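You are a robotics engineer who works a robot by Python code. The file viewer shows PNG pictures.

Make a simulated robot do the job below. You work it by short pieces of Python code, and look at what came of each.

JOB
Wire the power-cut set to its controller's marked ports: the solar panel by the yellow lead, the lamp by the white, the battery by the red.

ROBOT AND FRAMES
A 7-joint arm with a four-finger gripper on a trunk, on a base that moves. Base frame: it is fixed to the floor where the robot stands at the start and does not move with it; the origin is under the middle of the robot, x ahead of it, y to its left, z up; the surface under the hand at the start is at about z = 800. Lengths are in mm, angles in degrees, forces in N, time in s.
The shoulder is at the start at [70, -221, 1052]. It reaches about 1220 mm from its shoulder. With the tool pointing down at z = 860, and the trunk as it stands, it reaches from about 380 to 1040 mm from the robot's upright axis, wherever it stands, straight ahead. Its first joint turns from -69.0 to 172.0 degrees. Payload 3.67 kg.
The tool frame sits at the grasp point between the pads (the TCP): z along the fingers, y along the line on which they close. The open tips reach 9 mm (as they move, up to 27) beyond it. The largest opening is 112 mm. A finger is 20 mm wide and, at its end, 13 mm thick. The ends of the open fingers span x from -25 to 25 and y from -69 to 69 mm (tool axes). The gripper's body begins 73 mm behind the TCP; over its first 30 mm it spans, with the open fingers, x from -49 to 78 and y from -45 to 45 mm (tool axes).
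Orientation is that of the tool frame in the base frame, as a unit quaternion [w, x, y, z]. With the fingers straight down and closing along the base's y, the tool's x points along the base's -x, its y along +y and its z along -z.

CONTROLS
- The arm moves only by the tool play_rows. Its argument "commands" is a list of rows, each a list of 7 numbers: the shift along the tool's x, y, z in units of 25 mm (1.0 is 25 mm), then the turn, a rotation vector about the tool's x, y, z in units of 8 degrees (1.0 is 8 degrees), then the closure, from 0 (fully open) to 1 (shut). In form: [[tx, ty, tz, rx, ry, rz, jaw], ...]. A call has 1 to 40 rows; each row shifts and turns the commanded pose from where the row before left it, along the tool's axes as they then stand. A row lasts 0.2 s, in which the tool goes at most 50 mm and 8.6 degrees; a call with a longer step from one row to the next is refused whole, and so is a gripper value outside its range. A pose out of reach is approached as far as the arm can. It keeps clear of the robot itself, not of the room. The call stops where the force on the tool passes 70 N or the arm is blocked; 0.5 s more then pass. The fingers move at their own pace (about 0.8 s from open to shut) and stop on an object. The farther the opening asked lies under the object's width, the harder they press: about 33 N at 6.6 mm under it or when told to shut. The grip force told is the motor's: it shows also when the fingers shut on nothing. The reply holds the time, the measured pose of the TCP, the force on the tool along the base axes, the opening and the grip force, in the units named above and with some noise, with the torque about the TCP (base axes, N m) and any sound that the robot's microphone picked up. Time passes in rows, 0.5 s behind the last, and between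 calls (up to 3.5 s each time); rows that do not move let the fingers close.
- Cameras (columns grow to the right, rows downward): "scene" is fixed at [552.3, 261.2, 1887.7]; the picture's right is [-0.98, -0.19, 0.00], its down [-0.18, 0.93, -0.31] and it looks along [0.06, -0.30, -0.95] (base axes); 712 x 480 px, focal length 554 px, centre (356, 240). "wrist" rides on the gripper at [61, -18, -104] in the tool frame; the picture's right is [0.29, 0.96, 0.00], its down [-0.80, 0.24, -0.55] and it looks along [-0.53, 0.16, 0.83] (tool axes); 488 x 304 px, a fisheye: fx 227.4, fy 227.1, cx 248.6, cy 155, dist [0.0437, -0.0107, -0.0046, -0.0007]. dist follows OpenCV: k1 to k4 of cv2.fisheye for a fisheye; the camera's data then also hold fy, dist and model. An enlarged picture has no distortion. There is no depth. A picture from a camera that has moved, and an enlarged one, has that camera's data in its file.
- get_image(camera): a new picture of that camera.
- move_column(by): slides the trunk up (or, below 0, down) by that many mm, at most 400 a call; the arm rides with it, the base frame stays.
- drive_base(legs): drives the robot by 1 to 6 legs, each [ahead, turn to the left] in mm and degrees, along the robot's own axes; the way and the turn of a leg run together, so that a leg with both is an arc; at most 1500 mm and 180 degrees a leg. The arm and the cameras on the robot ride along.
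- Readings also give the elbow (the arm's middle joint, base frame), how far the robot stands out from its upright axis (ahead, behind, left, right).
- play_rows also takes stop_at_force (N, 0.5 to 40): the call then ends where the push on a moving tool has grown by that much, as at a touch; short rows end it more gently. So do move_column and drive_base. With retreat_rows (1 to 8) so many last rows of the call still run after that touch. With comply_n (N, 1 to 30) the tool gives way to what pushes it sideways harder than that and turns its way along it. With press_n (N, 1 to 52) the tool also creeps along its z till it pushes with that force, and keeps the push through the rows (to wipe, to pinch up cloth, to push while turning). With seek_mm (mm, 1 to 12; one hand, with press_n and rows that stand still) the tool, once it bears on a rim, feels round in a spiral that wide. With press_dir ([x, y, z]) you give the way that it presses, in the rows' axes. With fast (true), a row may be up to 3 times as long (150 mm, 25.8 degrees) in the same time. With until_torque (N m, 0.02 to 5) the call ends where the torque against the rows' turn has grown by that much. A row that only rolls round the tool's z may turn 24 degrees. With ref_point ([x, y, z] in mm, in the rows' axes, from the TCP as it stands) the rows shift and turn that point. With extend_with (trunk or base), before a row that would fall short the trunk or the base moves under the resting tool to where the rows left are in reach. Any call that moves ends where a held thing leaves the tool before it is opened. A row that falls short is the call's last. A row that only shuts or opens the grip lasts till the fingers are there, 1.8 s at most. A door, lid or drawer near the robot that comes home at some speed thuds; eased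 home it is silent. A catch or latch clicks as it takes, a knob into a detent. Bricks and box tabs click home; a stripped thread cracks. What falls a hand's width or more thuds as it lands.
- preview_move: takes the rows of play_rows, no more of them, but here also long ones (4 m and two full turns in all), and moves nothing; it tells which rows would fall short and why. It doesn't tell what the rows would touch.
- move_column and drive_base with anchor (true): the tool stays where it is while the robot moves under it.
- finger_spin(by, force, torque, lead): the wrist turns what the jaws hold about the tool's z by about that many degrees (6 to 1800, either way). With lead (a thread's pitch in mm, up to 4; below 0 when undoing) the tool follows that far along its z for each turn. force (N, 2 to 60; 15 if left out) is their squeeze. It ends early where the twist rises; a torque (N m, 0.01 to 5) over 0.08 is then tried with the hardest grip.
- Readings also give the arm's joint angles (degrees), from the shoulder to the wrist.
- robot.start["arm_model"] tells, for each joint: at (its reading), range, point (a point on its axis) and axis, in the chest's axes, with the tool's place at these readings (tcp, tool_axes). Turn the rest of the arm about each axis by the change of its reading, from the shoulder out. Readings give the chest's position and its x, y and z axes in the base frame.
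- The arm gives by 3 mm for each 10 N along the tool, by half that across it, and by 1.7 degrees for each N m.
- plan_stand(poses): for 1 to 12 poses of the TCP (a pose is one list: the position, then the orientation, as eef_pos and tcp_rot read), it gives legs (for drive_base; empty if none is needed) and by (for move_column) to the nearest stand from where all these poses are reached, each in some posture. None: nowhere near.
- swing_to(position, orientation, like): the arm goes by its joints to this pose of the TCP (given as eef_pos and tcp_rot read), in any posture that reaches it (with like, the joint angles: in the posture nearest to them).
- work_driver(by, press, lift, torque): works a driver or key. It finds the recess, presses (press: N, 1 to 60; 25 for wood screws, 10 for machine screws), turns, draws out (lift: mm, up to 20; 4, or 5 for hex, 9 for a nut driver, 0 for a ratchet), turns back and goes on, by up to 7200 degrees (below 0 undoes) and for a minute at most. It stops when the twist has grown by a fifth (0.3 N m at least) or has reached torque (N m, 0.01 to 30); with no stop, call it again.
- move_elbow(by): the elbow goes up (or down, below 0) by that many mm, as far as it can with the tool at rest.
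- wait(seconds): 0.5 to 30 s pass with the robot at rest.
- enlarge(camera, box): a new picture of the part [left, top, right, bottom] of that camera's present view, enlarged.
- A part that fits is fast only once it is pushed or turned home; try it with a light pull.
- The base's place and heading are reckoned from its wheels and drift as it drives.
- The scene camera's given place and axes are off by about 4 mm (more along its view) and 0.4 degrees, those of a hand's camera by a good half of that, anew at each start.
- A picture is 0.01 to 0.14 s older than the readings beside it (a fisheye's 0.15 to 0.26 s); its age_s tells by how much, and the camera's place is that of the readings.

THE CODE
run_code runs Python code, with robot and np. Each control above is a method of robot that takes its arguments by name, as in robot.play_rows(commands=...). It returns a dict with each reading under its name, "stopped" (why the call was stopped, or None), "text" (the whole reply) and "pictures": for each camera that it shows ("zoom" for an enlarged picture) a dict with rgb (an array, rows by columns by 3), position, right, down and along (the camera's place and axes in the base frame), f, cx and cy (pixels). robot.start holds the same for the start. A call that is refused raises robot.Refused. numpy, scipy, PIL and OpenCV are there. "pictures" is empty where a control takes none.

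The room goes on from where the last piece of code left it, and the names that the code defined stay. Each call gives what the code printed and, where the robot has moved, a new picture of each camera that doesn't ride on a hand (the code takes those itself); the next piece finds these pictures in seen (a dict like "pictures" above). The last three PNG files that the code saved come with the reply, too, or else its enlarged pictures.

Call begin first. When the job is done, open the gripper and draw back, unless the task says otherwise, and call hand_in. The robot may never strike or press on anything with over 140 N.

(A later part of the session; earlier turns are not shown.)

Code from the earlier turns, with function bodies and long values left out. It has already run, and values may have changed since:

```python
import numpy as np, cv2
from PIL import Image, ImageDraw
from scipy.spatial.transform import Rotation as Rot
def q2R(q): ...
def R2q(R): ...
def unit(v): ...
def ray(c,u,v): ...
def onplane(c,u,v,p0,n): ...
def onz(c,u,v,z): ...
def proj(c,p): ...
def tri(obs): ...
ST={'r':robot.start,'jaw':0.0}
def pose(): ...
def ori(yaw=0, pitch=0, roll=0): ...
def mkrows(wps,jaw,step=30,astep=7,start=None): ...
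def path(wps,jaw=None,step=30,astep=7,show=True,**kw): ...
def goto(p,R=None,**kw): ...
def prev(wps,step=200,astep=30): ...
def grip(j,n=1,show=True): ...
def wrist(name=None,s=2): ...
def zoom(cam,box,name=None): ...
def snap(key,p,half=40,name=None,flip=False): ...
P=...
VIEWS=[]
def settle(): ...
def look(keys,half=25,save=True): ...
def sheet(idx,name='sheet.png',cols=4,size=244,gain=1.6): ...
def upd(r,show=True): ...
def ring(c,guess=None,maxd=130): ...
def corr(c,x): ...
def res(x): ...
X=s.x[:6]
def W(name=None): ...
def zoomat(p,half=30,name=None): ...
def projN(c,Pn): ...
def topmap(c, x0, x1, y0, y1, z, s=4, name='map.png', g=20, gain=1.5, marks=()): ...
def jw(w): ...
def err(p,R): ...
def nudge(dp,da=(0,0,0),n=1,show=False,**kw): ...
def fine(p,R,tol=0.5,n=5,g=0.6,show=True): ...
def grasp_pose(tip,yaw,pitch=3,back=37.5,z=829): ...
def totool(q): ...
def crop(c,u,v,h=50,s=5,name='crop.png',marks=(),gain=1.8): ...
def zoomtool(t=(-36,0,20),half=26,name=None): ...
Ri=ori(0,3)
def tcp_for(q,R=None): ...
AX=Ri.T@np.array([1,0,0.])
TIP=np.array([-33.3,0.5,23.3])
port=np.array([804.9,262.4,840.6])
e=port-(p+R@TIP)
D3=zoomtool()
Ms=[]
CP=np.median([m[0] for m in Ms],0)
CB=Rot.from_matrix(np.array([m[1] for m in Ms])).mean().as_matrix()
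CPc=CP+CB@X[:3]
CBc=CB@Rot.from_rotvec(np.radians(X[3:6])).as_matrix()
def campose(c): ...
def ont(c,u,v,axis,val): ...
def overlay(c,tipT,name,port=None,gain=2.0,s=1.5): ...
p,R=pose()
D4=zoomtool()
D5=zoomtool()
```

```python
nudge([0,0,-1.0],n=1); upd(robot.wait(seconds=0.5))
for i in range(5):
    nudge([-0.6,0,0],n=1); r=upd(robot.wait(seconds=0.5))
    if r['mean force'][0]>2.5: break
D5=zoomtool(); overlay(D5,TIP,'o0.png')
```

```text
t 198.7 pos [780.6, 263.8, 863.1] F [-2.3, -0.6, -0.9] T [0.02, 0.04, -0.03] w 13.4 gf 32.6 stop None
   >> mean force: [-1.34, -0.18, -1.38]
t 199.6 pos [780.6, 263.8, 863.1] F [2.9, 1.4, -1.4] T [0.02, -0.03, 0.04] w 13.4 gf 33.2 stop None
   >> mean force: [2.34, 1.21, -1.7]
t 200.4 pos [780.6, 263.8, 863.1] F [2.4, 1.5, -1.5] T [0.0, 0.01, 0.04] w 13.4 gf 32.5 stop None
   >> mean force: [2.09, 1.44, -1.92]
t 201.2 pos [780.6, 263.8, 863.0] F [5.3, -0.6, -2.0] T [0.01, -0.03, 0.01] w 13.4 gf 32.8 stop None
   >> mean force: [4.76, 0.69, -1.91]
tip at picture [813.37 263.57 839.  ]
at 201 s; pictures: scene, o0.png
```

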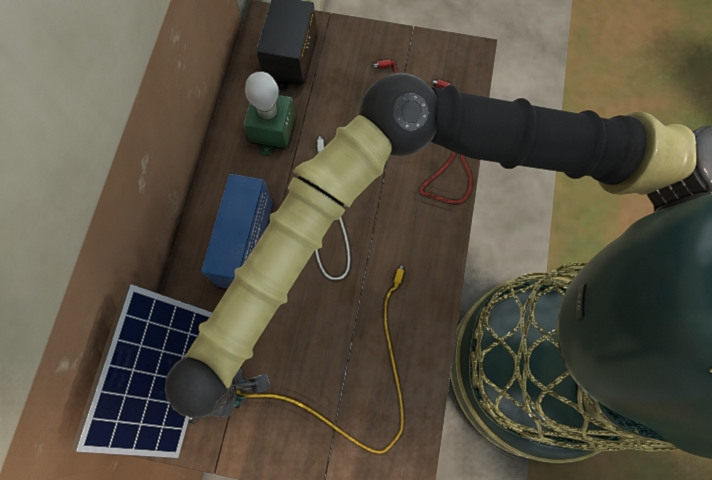

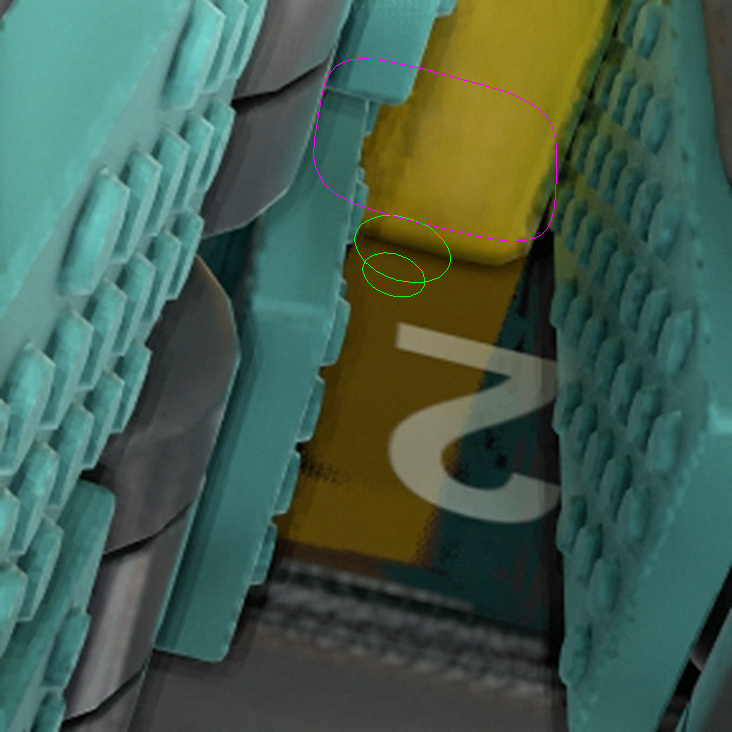

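```python
def release():
    grip(jw(30),2,show=False)
    nudge([-6,0,2],n=2)
    p,R=pose()
    goto(p+[-25,0,50],R,step=12)
nudge([2.0,0,0],n=3); upd(robot.wait(seconds=0.5))
release()
settle(); zoomat([795,262,840],40,'w1.png')
path([([660,180,920],ori(-20,0)),([518,-5,870],ori(-95,0))],jaw=0.3,step=30)
settle()
C1=zoomat([520,-5,806],70)
topmap(C1,475,565,-60,50,806.5,s=7,name='map.png',g=10);
```

```text
t 202.4 pos [780.5, 263.9, 863.0] F [2.3, -0.2, -0.4] T [-0.01, -0.08, -0.03] w 13.4 gf 32.5 stop None
   >> mean force: [2.38, -1.01, 0.46]
t 205.4 pos [749.3, 263.0, 914.0] F [0.8, -0.8, -0.3] T [0.04, 0.04, -0.01] w 30.2 gf 0.1 stop None
t 209.5 pos [516.8, -5.0, 871.7] F [0.5, -1.3, -0.6] T [0.0, -0.04, -0.04] w 78.7 gf 0.0 stop None
at 210 s; pictures: scene, w1.png, map.png
```

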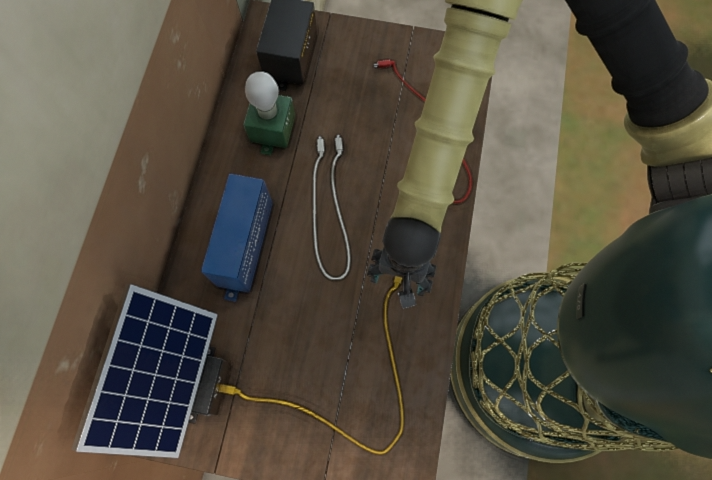

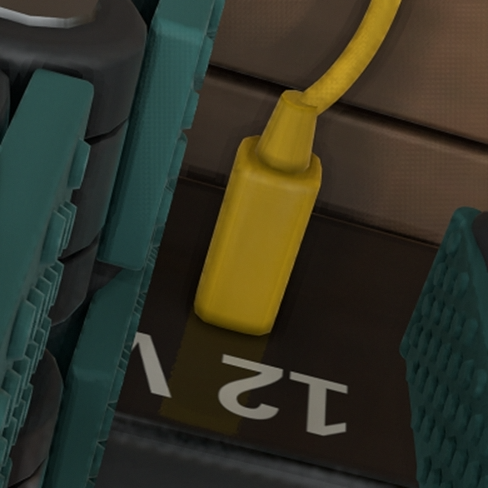

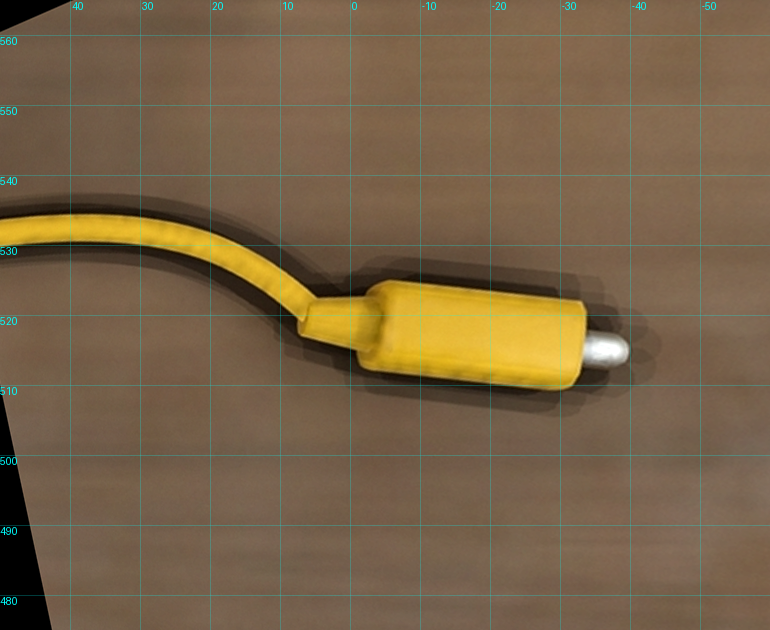

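```python
def pick(tip,yaw,w=28,pitch=3,back=39.0,z=829.0):
    pg,Rg=grasp_pose(tip,yaw,pitch,back,z)
    goto(pg+[0,0,16],Rg,jaw=jw(w),step=12); fine(pg+[0,0,16],Rg,tol=1.0,n=2)
    r=goto(pg,Rg,step=2,stop_at_force=4); settle(); print('err',err(pg,Rg))
    return pg,Rg
pg,Rg=pick([514.8,-39.7],-95.7)
C2=zoomtool((-15,0,22),50,'w1.png')
grip(1.0,2); settle()
C3=zoomtool((-30,0,20),30)
overlay(C3,np.array([-37.5,0,23.0]),'o.png')
```

```text
t 211.0 pos [519.1, -1.1, 844.7] F [-1.2, 0.0, -0.8] T [0.0, -0.05, -0.02] w 27.5 gf 0.1 stop None
fine err [ 1.59 -0.62 -1.9 ] [0.01 0.07 0.14] 2
t 216.1 pos [519.4, -0.1, 831.1] F [-0.4, 0.8, -0.2] T [0.03, -0.01, 0.0] w 27.5 gf 0.1 stop stopped in row 9: the force on the tool changed by as much as was asked; the commanded pose now lies on the row's line, as far along as the tool got
   >> stopped in row 9: the force on the tool changed by as much as was asked; the commanded pose now lies on the row's line, as far along as the tool got
err (array([-0.71, -0.12, -2.4 ]), array([ 0.14, -0.43, -0.17]))
t 217.3 pos [519.7, 0.2, 831.1] F [0.6, 0.8, 0.6] T [0.02, -0.02, 0.03] w 13.4 gf 32.5 stop None
   >> mean force: [-0.08, -0.15, 0.09]
tip at picture [514.93 -35.97 809.6 ]
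at 218 s; pictures: scene, w1.png, o.png
```

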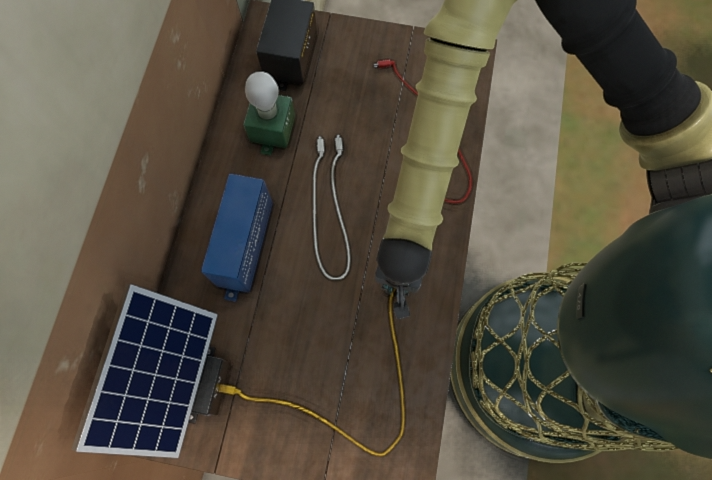

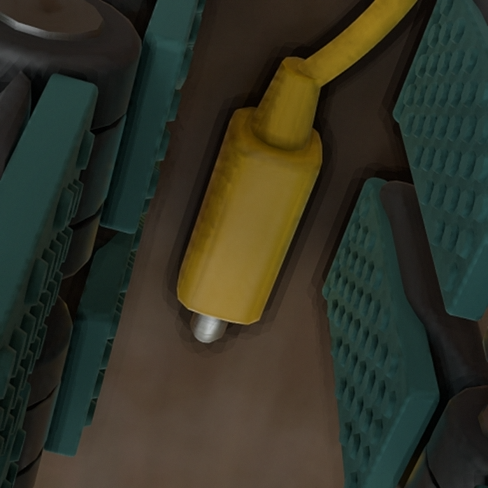

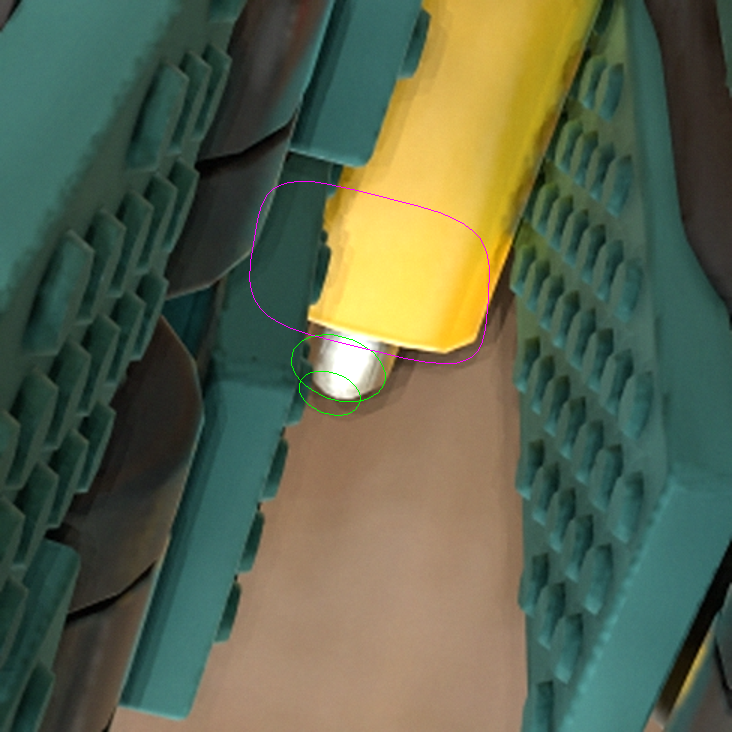

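```python
TIP=np.array([-36.6,0.5,23.3])
pG,RG=pose()
path([(pG+[0,0,45],RG),([640,30,885],ori(-40,3)),(tcp_for(P['cs']-[30,0,0]),Ri)],step=12,astep=4)
settle(); wrist('w1.png')
goto(tcp_for(P['cs']-[12,0,0]),Ri,step=5); settle()
D2=zoomtool((-40,0,20),28); overlay(D2,TIP,'o.png',P['cs'])
p,R=pose(); print('tip now',p+R@TIP)
```

```text
t 224.1 pos [741.1, 38.2, 860.4] F [0.0, -0.5, -0.1] T [0.0, -0.01, 0.02] w 13.4 gf 33.3 stop None
t 225.6 pos [758.2, 34.9, 861.3] F [0.2, -0.6, 0.5] T [-0.01, -0.01, -0.02] w 13.4 gf 33.0 stop None
tip at picture [795.56  36.94 841.04]
tip now [795.76  35.64 839.83]
at 226 s; pictures: scene, w1.png, o.png
```

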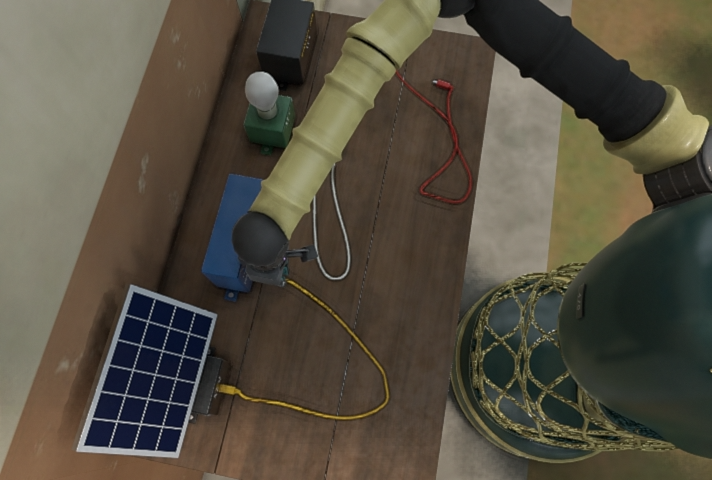

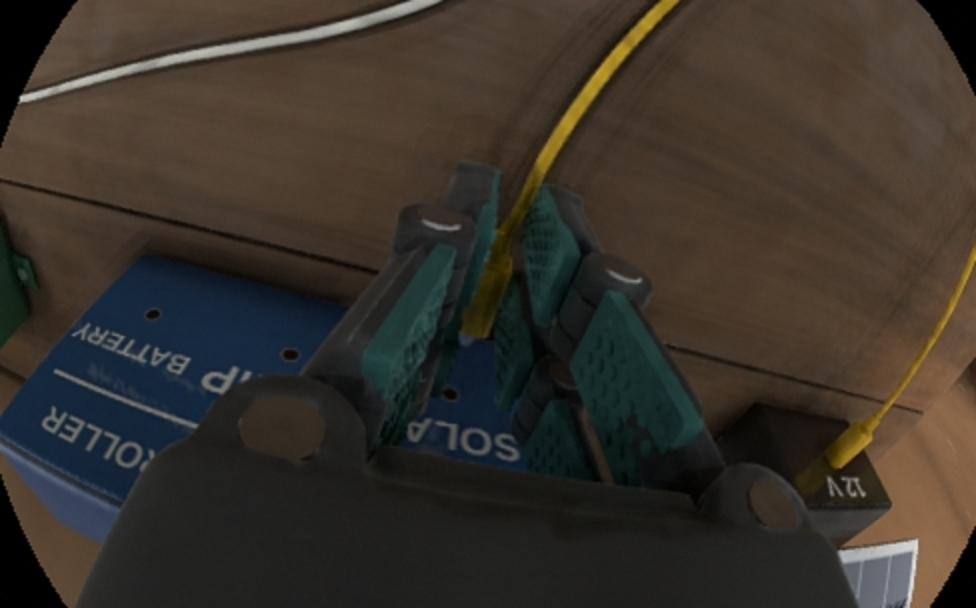

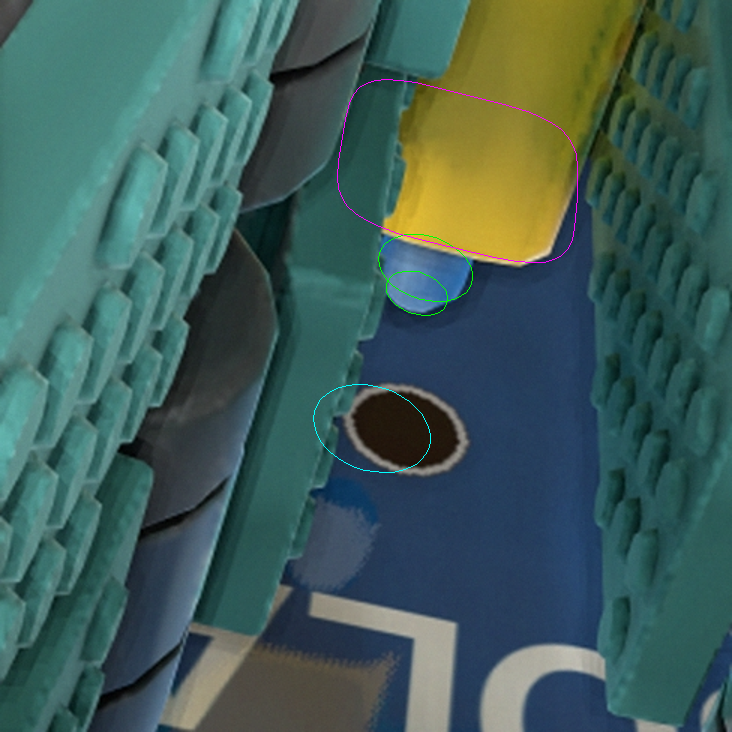

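```python
def offset(c,uv,key):
    p,R=campose(c); q=onplane(c,uv[0],uv[1],P[key],[1,0,0]); return q-(p+R@TIP)
e=offset(D2,(406/1.5-.5,429/1.5-.5),'cs'); print('offset',e)
p,R=pose(); port=p+R@TIP+e; print('port by readings',port)
def approach(port,d=4):
    p,R=pose(); e=port-[d,0,0]-(p+R@TIP); nudge(e,n=max(2,int(np.linalg.norm(e)/2))); settle()
    p,R=pose(); print('tip-port',p+R@TIP-port)
def seek(f=14,mm=4):
    r=upd(robot.play_rows(commands=[[0,0,0,0,0,0,1.0]]*5,press_n=f,seek_mm=mm,press_dir=[float(a) for a in AX]))
    p,R=pose(); print('tip now',p+R@TIP); return r
approach(port)
D3=zoomtool((-40,0,20),28); overlay(D3,TIP,'o0.png')
seek()
D4=zoomtool((-36,0,20),28); overlay(D4,TIP,'o.png')
```

```text
offset [12.36  2.34 -1.85]
port by readings [808.12  37.98 837.98]
tip-port [-5.96 -1.54  0.95]
tip at picture [802.85  36.6  838.89]
t 233.4 pos [776.8, 37.1, 865.8] F [-4.8, -0.6, -0.8] T [-0.02, 0.07, -0.07] w 13.4 gf 33.0 stop stopped in row 5: it sank and bears again, or is held from two sides; the commanded pose is now the measured one
   >> mean force: [-7.43, -0.44, 0.96]
   >> the tool went since the first touch: [10.3, 1.0, 5.3]
   >> heard: snap
   >> stopped in row 5: it sank and bears again, or is held from two sides; the commanded pose is now the measured one
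tip now [813.21  37.6  842.21]
tip at picture [813.06  36.66 840.91]
at 233 s; pictures: scene, o0.png, o.png
```

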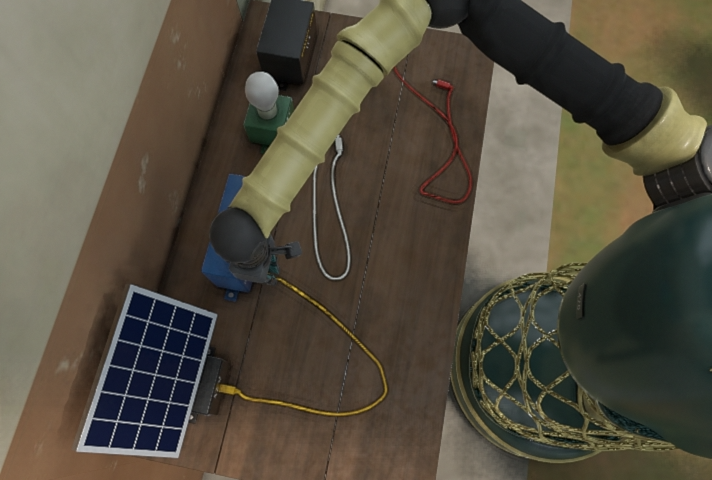

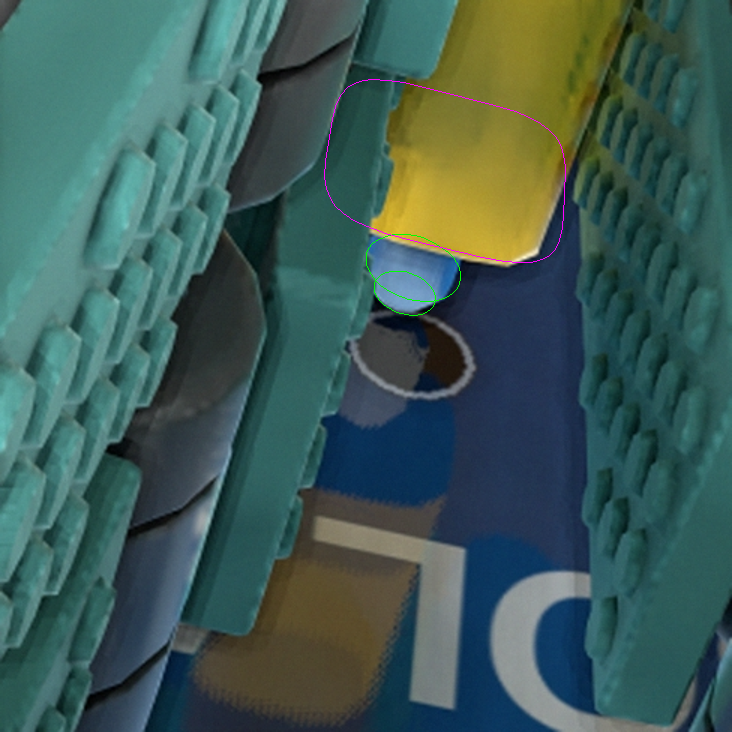

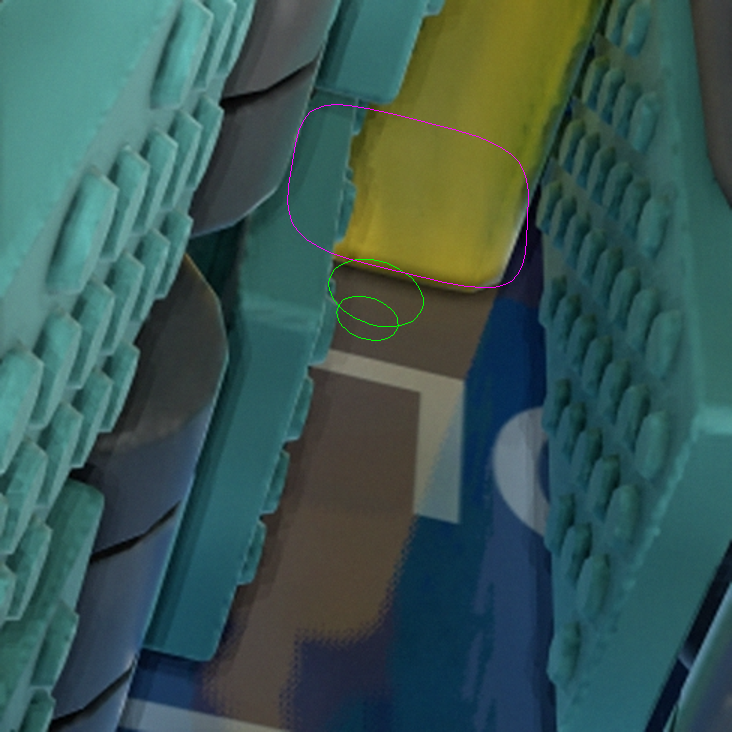

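```python
def mf():
    r=upd(robot.wait(seconds=0.5),False); return np.array(r['mean force']),np.array(r['eef_pos'])
def pulltest():
    f,p0=mf(); print('start',f,p0)
    for i in range(8):
        nudge([-0.6,np.clip(f[1]*.1,-.4,.4),np.clip(f[2]*.1,-.4,.4)]); f,p=mf()
        if f[0]>2.5 or p[0]<p0[0]-2: break
    print('pull',f,p-p0); ok=f[0]>2.5 and p[0]>p0[0]-1
    for i in range(10):
        nudge([0.8,np.clip(f[1]*.1,-.4,.4),np.clip(f[2]*.1,-.4,.4)]); f,p=mf()
        if f[0]<-4: break
    print('push',f,p-p0); return ok
ok=pulltest(); print(ok)
if ok:
    release(); settle(); zoomat([793,37,841],40,'w1.png')
    path([([720,-100,920],ori(-30,0)),([718,-285,875],ori(-90,0))],jaw=0.3,step=30); settle()
    C1=zoomat([718,-270,806],85)
    topmap(C1,670,770,-320,-210,806.5,s=7,name='map.png',g=10);
```

```text
start [-4.34 -1.14 -1.08] [776.8  37.1 865.8]
pull [ 2.77  0.55 -1.59] [-0.1  0.  -0.2]
push [-4.63 -0.01 -0.11] [ 0.   0.  -0.1]
True
t 243.5 pos [745.5, 38.0, 917.2] F [0.0, 0.2, -0.1] T [-0.01, 0.01, 0.0] w 30.0 gf 0.1 stop None
t 247.3 pos [718.4, -286.5, 875.5] F [-0.6, 0.0, 0.0] T [-0.03, 0.03, -0.01] w 78.9 gf 0.1 stop None
at 248 s; pictures: scene, w1.png, map.png
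```

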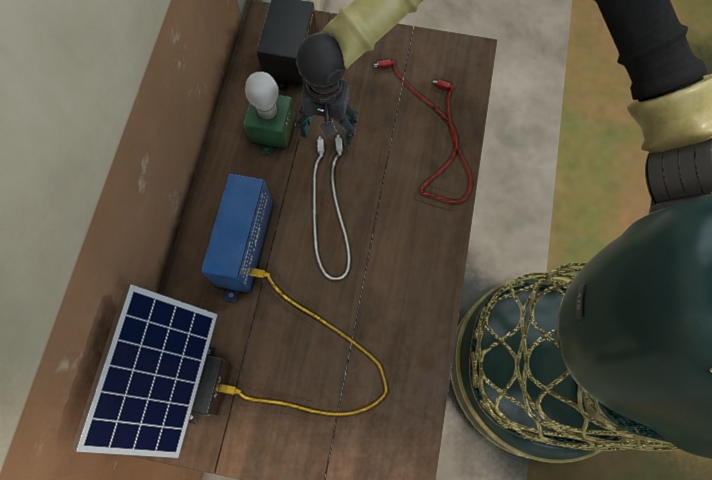

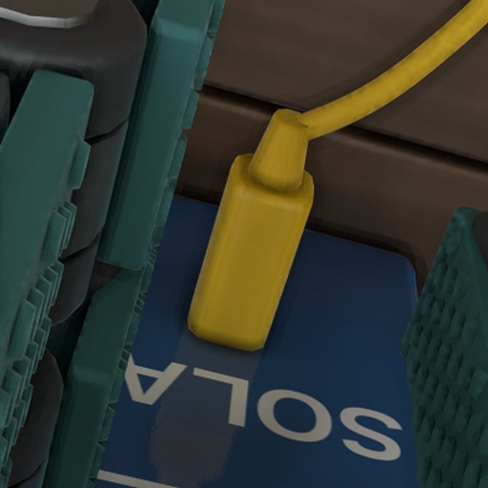

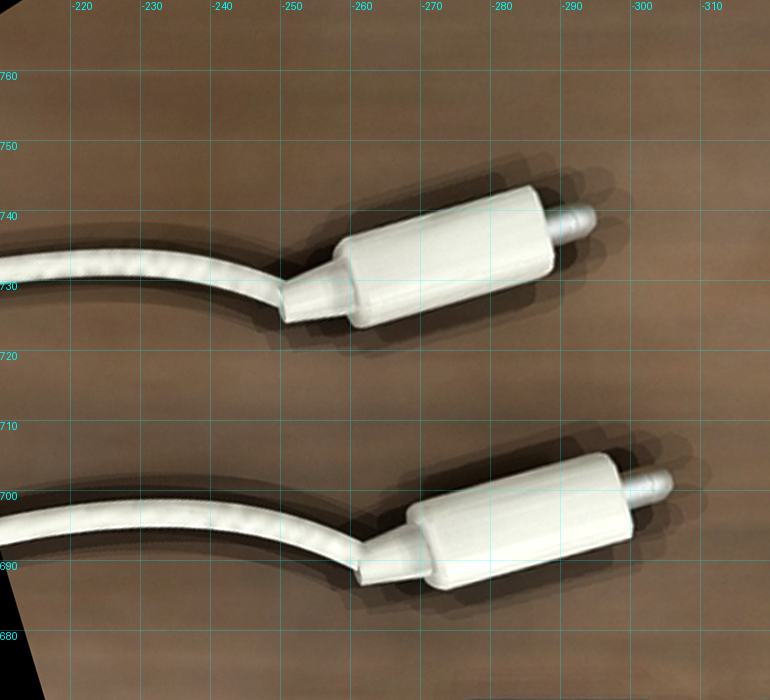

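```python
for k in P:
    P[k][0]=804.8; P[k][2]=841.3
pg,Rg=pick([740,-295],-75,w=26)
C2=zoomtool((-5,0,22),65,'w1.png')
```

```text
t 249.1 pos [729.5, -256.4, 844.9] F [0.4, -0.2, -0.3] T [-0.01, -0.03, 0.0] w 26.1 gf 0.0 stop None
fine err [-1.1  -1.79  0.3 ] [-0.14 -0.01 -0.12] 2
t 254.2 pos [728.8, -255.7, 830.7] F [-0.6, 0.4, 0.7] T [-0.02, 0.02, 0.05] w 26.1 gf 0.0 stop stopped in row 8: the force on the tool changed by as much as was asked; the commanded pose now lies on the row's line, as far along as the tool got
   >> stopped in row 8: the force on the tool changed by as much as was asked; the commanded pose now lies on the row's line, as far along as the tool got
err (array([ 0.8 , -0.29, -1.7 ]), array([-0.14, -0.01, -0.12]))
at 255 s; pictures: scene, w1.png
```

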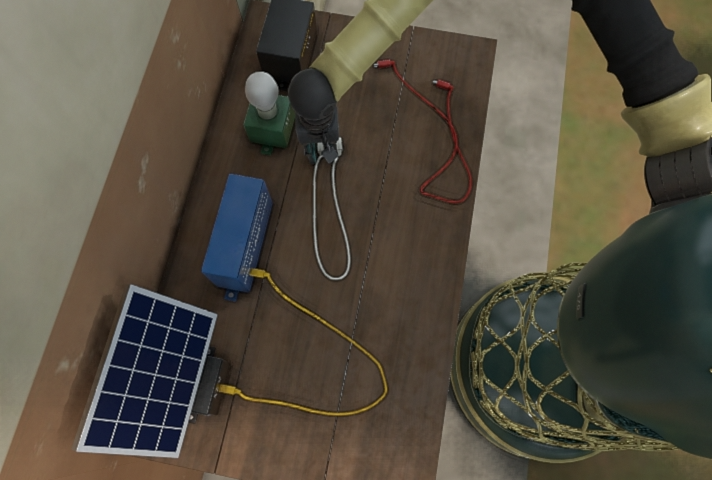

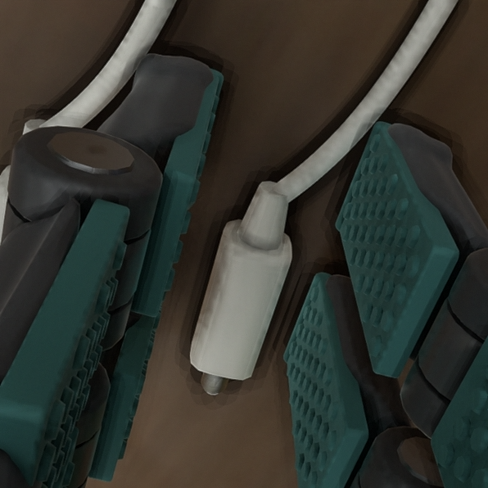

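```python
grip(1.0,2); settle()
C3=zoomtool((-30,0,20),30); overlay(C3,TIP,'o0.png',gain=1.3)
pG,RG=pose()
path([(pG+[0,0,50],RG),([725,-200,920],ori(-20,3)),([730,-70,900],ori(5,3)),(tcp_for(P['cl']-[30,0,0]),Ri)],step=12,astep=4)
settle(); wrist('w1.png')
goto(tcp_for(P['cl']-[10,0,0]),Ri,step=5); settle()
D2=zoomtool((-40,0,20),28); overlay(D2,TIP,'o.png',P['cl'],gain=1.6)
p,R=pose(); print('tip now',p+R@TIP)
```

```text
t 255.5 pos [730.4, -255.8, 832.3] F [-0.2, 0.8, 1.3] T [-0.05, -0.02, 0.02] w 12.6 gf 32.7 stop None
   >> mean force: [-0.23, 0.27, 0.99]
tip at picture [ 739.55 -292.65  810.71]
t 263.5 pos [736.6, -27.4, 862.1] F [0.2, -0.9, 0.7] T [0.01, -0.01, 0.02] w 12.6 gf 32.7 stop None
t 265.3 pos [757.0, -26.6, 862.8] F [1.0, -0.4, -0.5] T [-0.04, 0.01, 0.03] w 12.6 gf 32.4 stop None
tip at picture [794.27 -27.13 840.75]
tip now [794.41 -26.2  841.61]
at 266 s; pictures: scene, o0.png, w1.png, o.png
```

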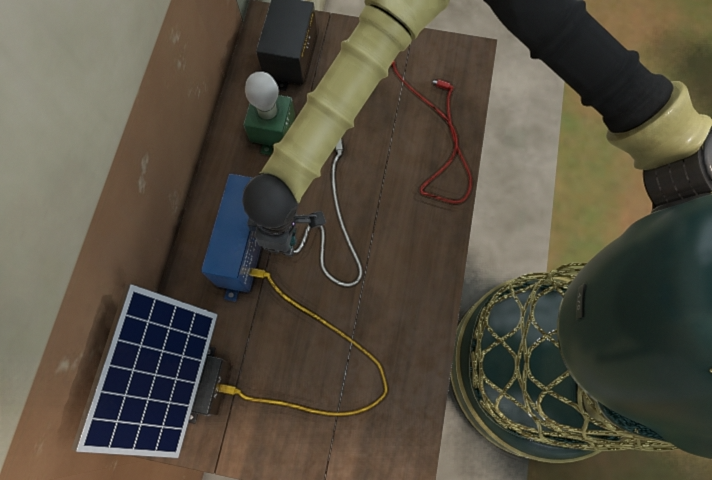

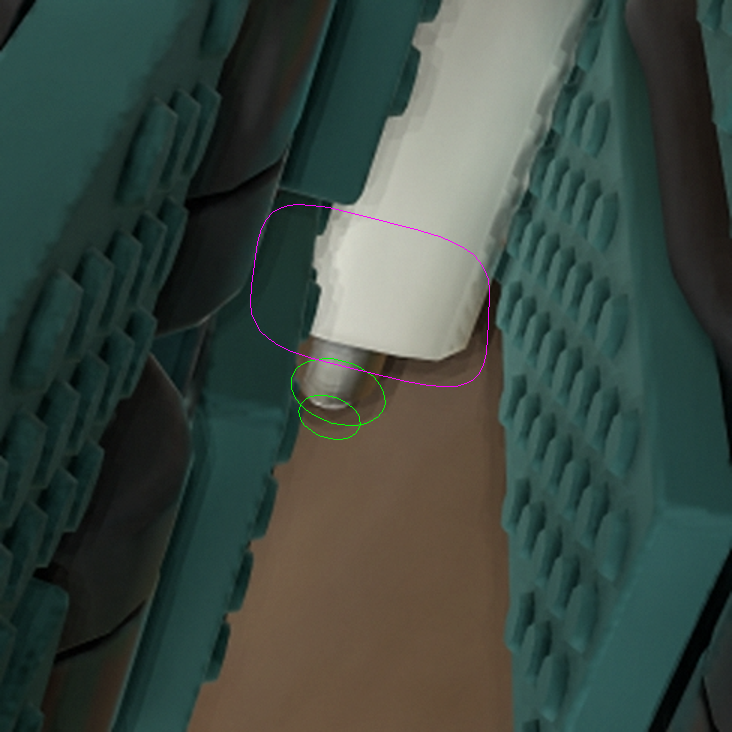

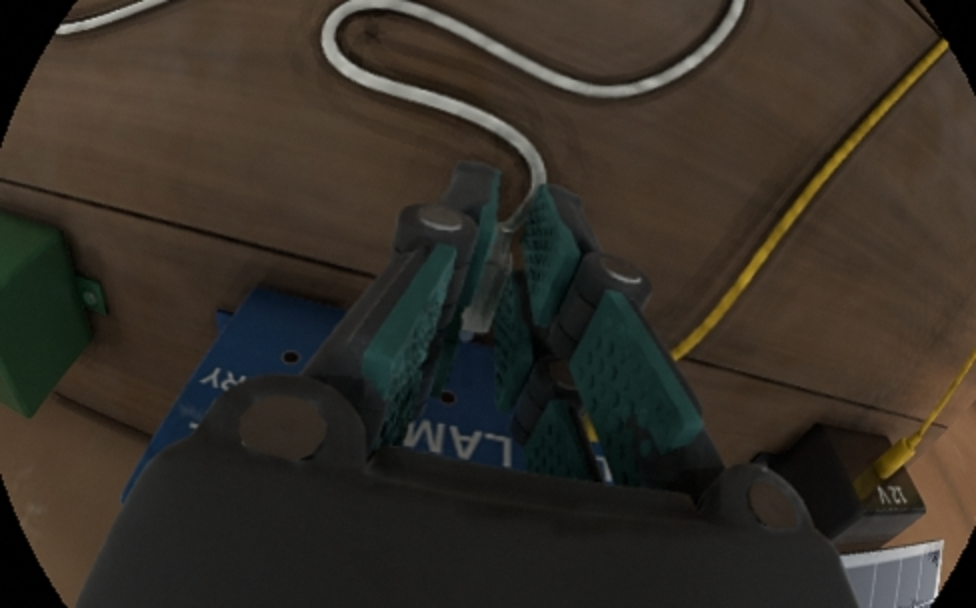

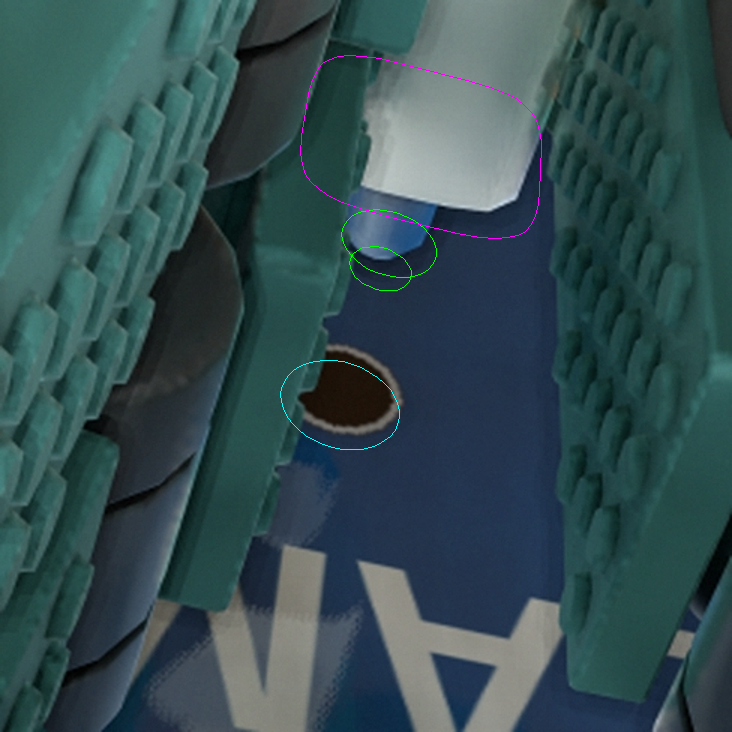

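```python
TIP=np.array([-34.3,0.2,23.5])
e=offset(D2,(344/1.5-.5,389/1.5-.5),'cl'); print('offset',e)
p,R=pose(); port=p+R@TIP+e; print('port by readings',port)
approach(port,3)
D3=zoomtool((-40,0,20),28); overlay(D3,TIP,'o0.png',gain=1.6)
r=seek()
D4=zoomtool((-36,0,20),28); overlay(D4,TIP,'o.png',gain=1.6)
```

```text
offset [12.82  0.68 -0.46]
port by readings [804.93 -25.81 840.82]
tip-port [-3.92 -1.38 -1.24]
tip at picture [801.23 -27.38 841.83]
t 271.2 pos [776.4, -26.5, 866.2] F [1.5, 0.0, -3.4] T [0.04, 0.04, 0.04] w 12.6 gf 32.6 stop stopped in row 5: it sank and bears again, or is held from two sides; the commanded pose is now the measured one
   >> mean force: [-6.77, -0.61, 2.33]
   >> the tool went since the first touch: [8.8, 0.2, 2.8]
   >> heard: snap
   >> stopped in row 5: it sank and bears again, or is held from two sides; the commanded pose is now the measured one
tip now [810.93 -26.83 843.04]
tip at picture [812.21 -27.94 842.72]
at 271 s; pictures: scene, o0.png, o.png
```

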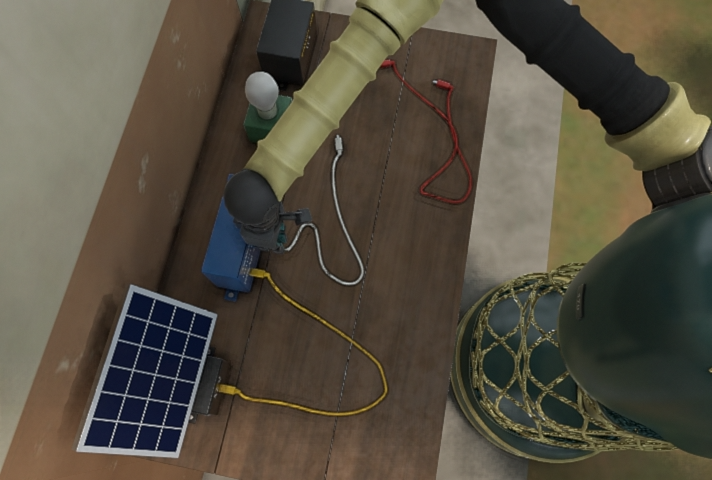

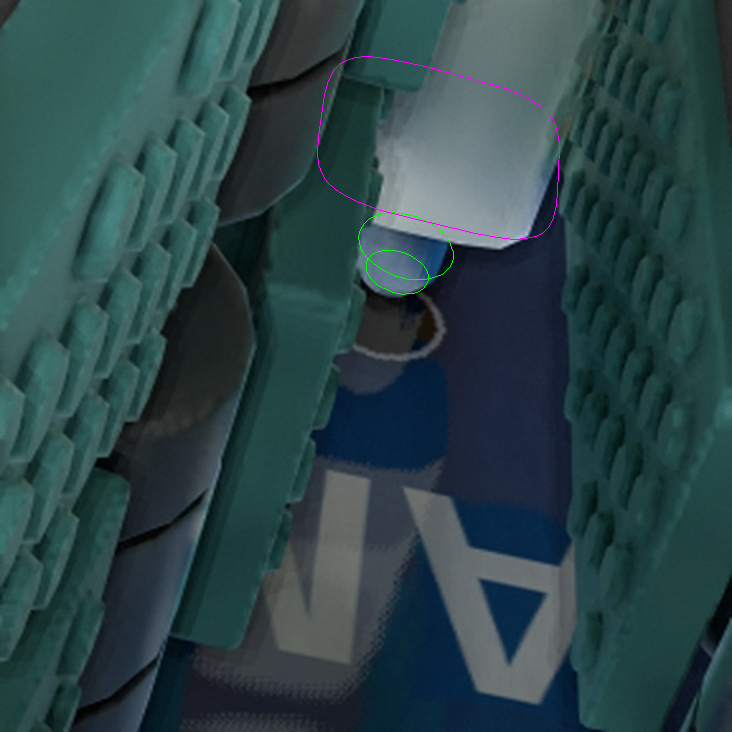

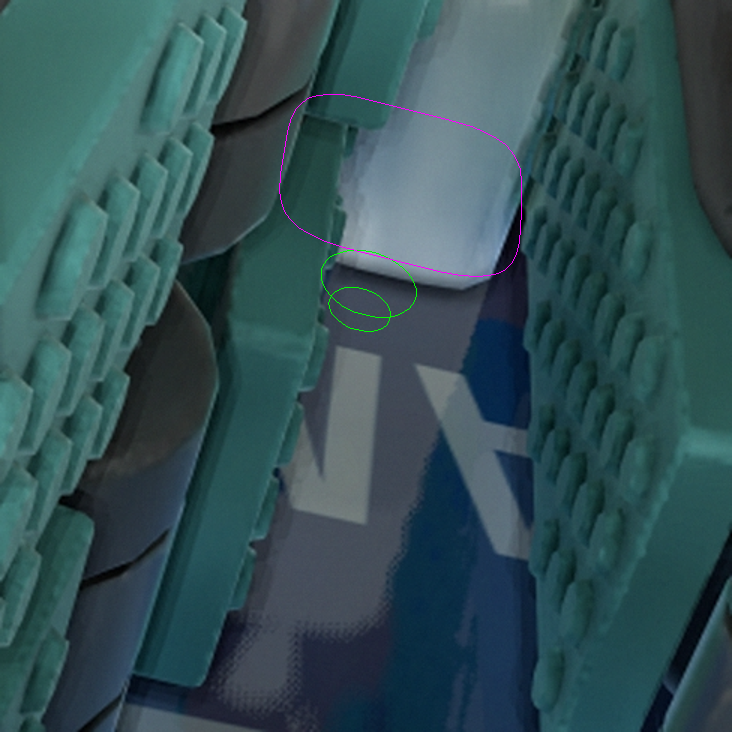

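```python
grip(jw(22),2); nudge([-4.5,0,-0.5],n=2); settle(); 
D4=zoomtool((-36,0,20),28,'o0.png')
grip(1.0,2); f,p0=mf(); print(f,p0)
r=upd(robot.play_rows(commands=[[0,0,0,0,0,0,1.0]]*8,press_n=12,press_dir=[float(a) for a in AX]))
print('advance',np.array(r['eef_pos'])-p0)
D4=zoomtool((-36,0,20),28,'o.png')
```

```text
t 272.4 pos [776.3, -27.5, 869.0] F [0.3, 0.5, 0.1] T [0.02, 0.04, 0.0] w 21.9 gf 0.0 stop None
   >> mean force: [0.71, 0.31, -1.53]
t 274.4 pos [770.5, -26.5, 867.0] F [-1.0, -0.2, -0.8] T [-0.01, 0.0, 0.0] w 12.7 gf 32.5 stop None
   >> mean force: [-0.14, 0.18, 0.02]
[-0.75  0.33  0.14] [770.5 -26.5 867. ]
t 276.7 pos [772.1, -26.7, 867.8] F [-13.4, -0.8, 0.2] T [-0.02, 0.28, 0.02] w 12.7 gf 32.5 stop None
   >> mean force: [-9.75, -0.23, 0.71]
advance [ 1.6 -0.2  0.8]
at 277 s; pictures: scene, o0.png, o.png
```

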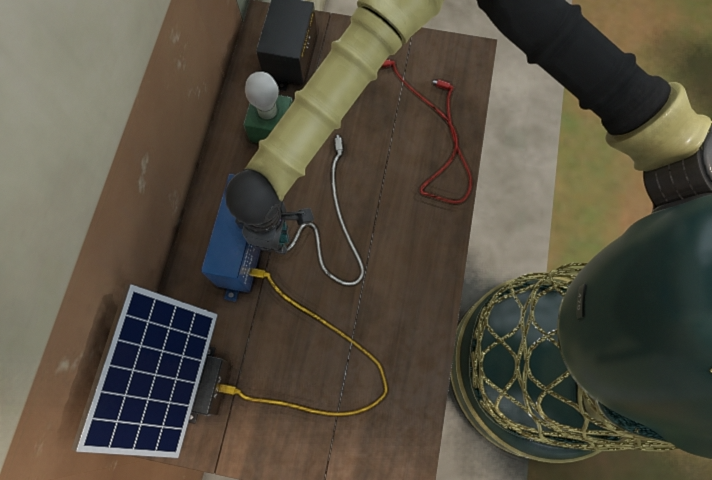

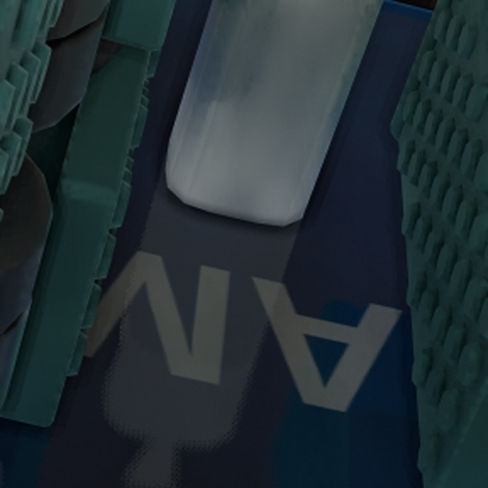

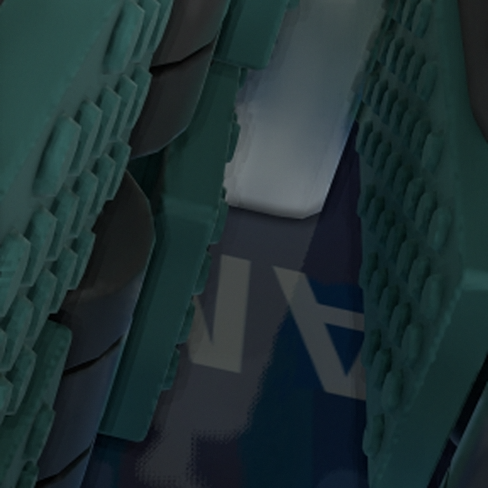

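```python
nudge([-1.5,0,0],n=2)
ok=pulltest(); print(ok)
if ok:
    release(); settle(); zoomat([793,-27,841],40,'w1.png')
    path([([700,-150,920],ori(-30,0)),([692,-285,870],ori(-75,0))],jaw=0.3,step=30); settle()
    C1=zoomat([693,-275,806],70)
    topmap(C1,650,740,-320,-210,806.5,s=7,name='map.png',g=10)
    for ro in (40,-40):
        Rr=ori(0,3,ro); prev([([700,-290,900],ori(0,3)),(tcp_for(P['lamp']-[30,0,0],Rr),Rr),(tcp_for(P['lamp']+[10,0,0],Rr),Rr)])
```

```text
start [-6.69  0.96  0.77] [772.  -26.7 867.6]
pull [ 2.62 -0.11  0.78] [-0.2  0.1 -0.3]
push [-6.09 -0.56  1.31] [ 0.   0.1 -0.1]
True
t 288.6 pos [741.3, -24.7, 917.9] F [0.0, 0.2, 0.0] T [-0.03, -0.01, 0.02] w 29.7 gf 0.1 stop None
t 292.0 pos [689.8, -285.6, 871.4] F [-0.6, 0.1, 0.3] T [-0.02, -0.02, -0.03] w 78.4 gf 0.1 stop None
every row is in reach
every row is in reach
at 293 s; pictures: scene, w1.png, map.png
```

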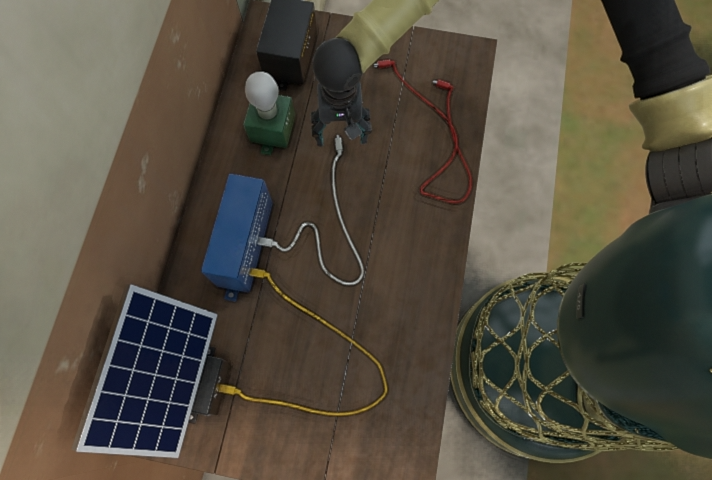

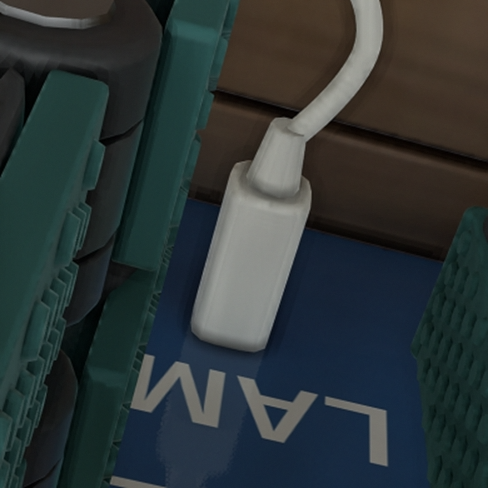

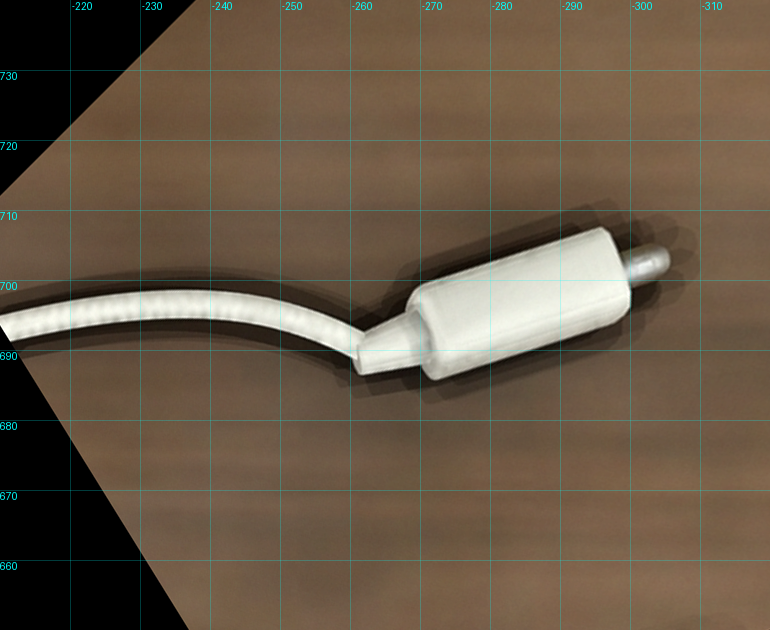

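```python
pg,Rg=pick([703,-305.5],-73,w=34,back=42,pitch=3)
C2=zoomtool((-5,0,22),65,'w1.png')
grip(1.0,2); settle()
C3=zoomtool((-30,0,20),30); overlay(C3,np.array([-38,0.3,23.5]),'o0.png',gain=1.3)
```

```text
t 294.0 pos [692.4, -263.9, 844.4] F [0.1, -0.1, -0.6] T [-0.01, 0.0, 0.01] w 34.7 gf 0.0 stop None
fine err [-1.02  0.69  0.3 ] [ 0.11  0.05 -0.25] 2
t 298.4 pos [690.7, -264.7, 828.6] F [0.6, -0.7, 0.9] T [0.04, -0.04, -0.01] w 34.7 gf 0.1 stop None
err (array([-0.42,  0.49,  0.4 ]), array([ 0.13, -0.1 ,  0.24]))
t 299.6 pos [691.0, -265.1, 828.3] F [0.2, 0.2, 0.1] T [0.0, 0.04, 0.0] w 13.0 gf 33.0 stop None
   >> mean force: [0.11, 0.32, 0.31]
tip at picture [ 701.09 -301.79  806.9 ]
at 300 s; pictures: scene, w1.png, o0.png
```

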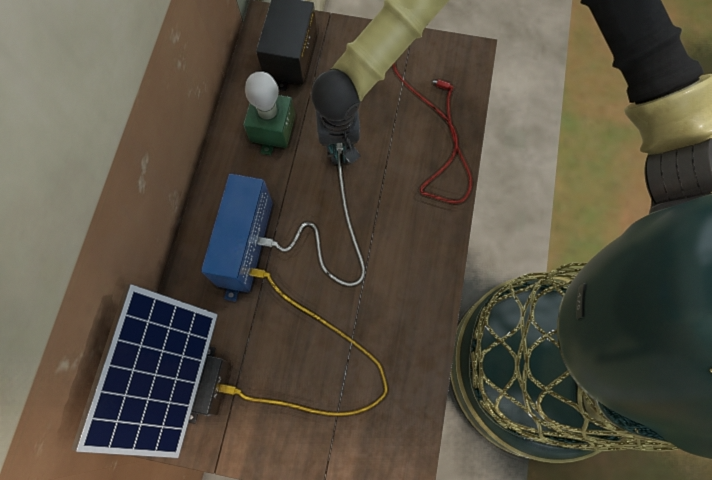

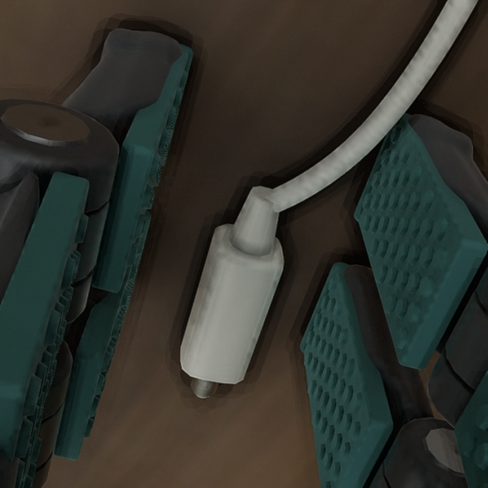

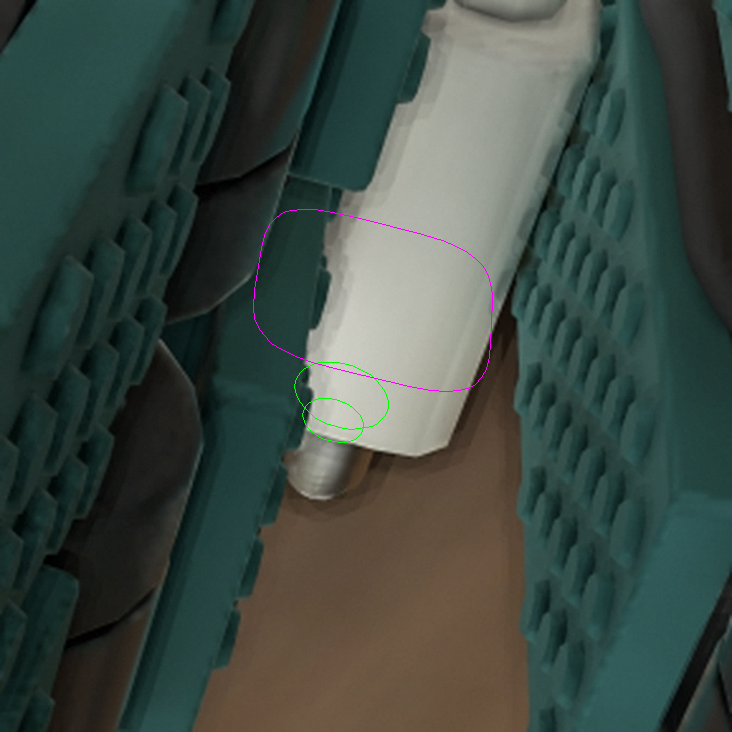

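```python
TIP=np.array([-42.0,0.3,22.8])
pG,RG=pose(); Rr=ori(0,3,40)
path([(pG+[0,0,50],RG),([700,-295,880],ori(0,3,10)),(tcp_for(P['lamp']-[35,0,0],Rr),Rr)],step=10,astep=4)
settle(); wrist('w1.png')
goto(tcp_for(P['lamp']-[12,0,0],Rr),Rr,step=4,stop_at_force=4); settle()
D2=zoomtool((-45,0,20),28); overlay(D2,TIP,'o.png',P['lamp'],gain=1.6)
p,R=pose(); print('tip now',p+R@TIP,ST['r']['joint angles'])
zoom('scene',[225,40,365,170],'z1.png');
```

```text
t 307.1 pos [725.6, -311.9, 858.7] F [-0.3, 1.5, 0.1] T [0.0, 0.0, 0.0] w 13.0 gf 32.7 stop None
t 309.4 pos [749.1, -311.5, 857.1] F [0.8, 0.0, 0.1] T [-0.01, 0.02, 0.0] w 13.0 gf 32.7 stop None
tip at picture [ 791.89 -296.65  840.13]
tip now [ 792.11 -297.45  841.21] [109.2, 63.7, 62.0, 98.8, 134.5, 57.6, -161.8]
at 310 s; pictures: scene, w1.png, o.png, z1.png
```

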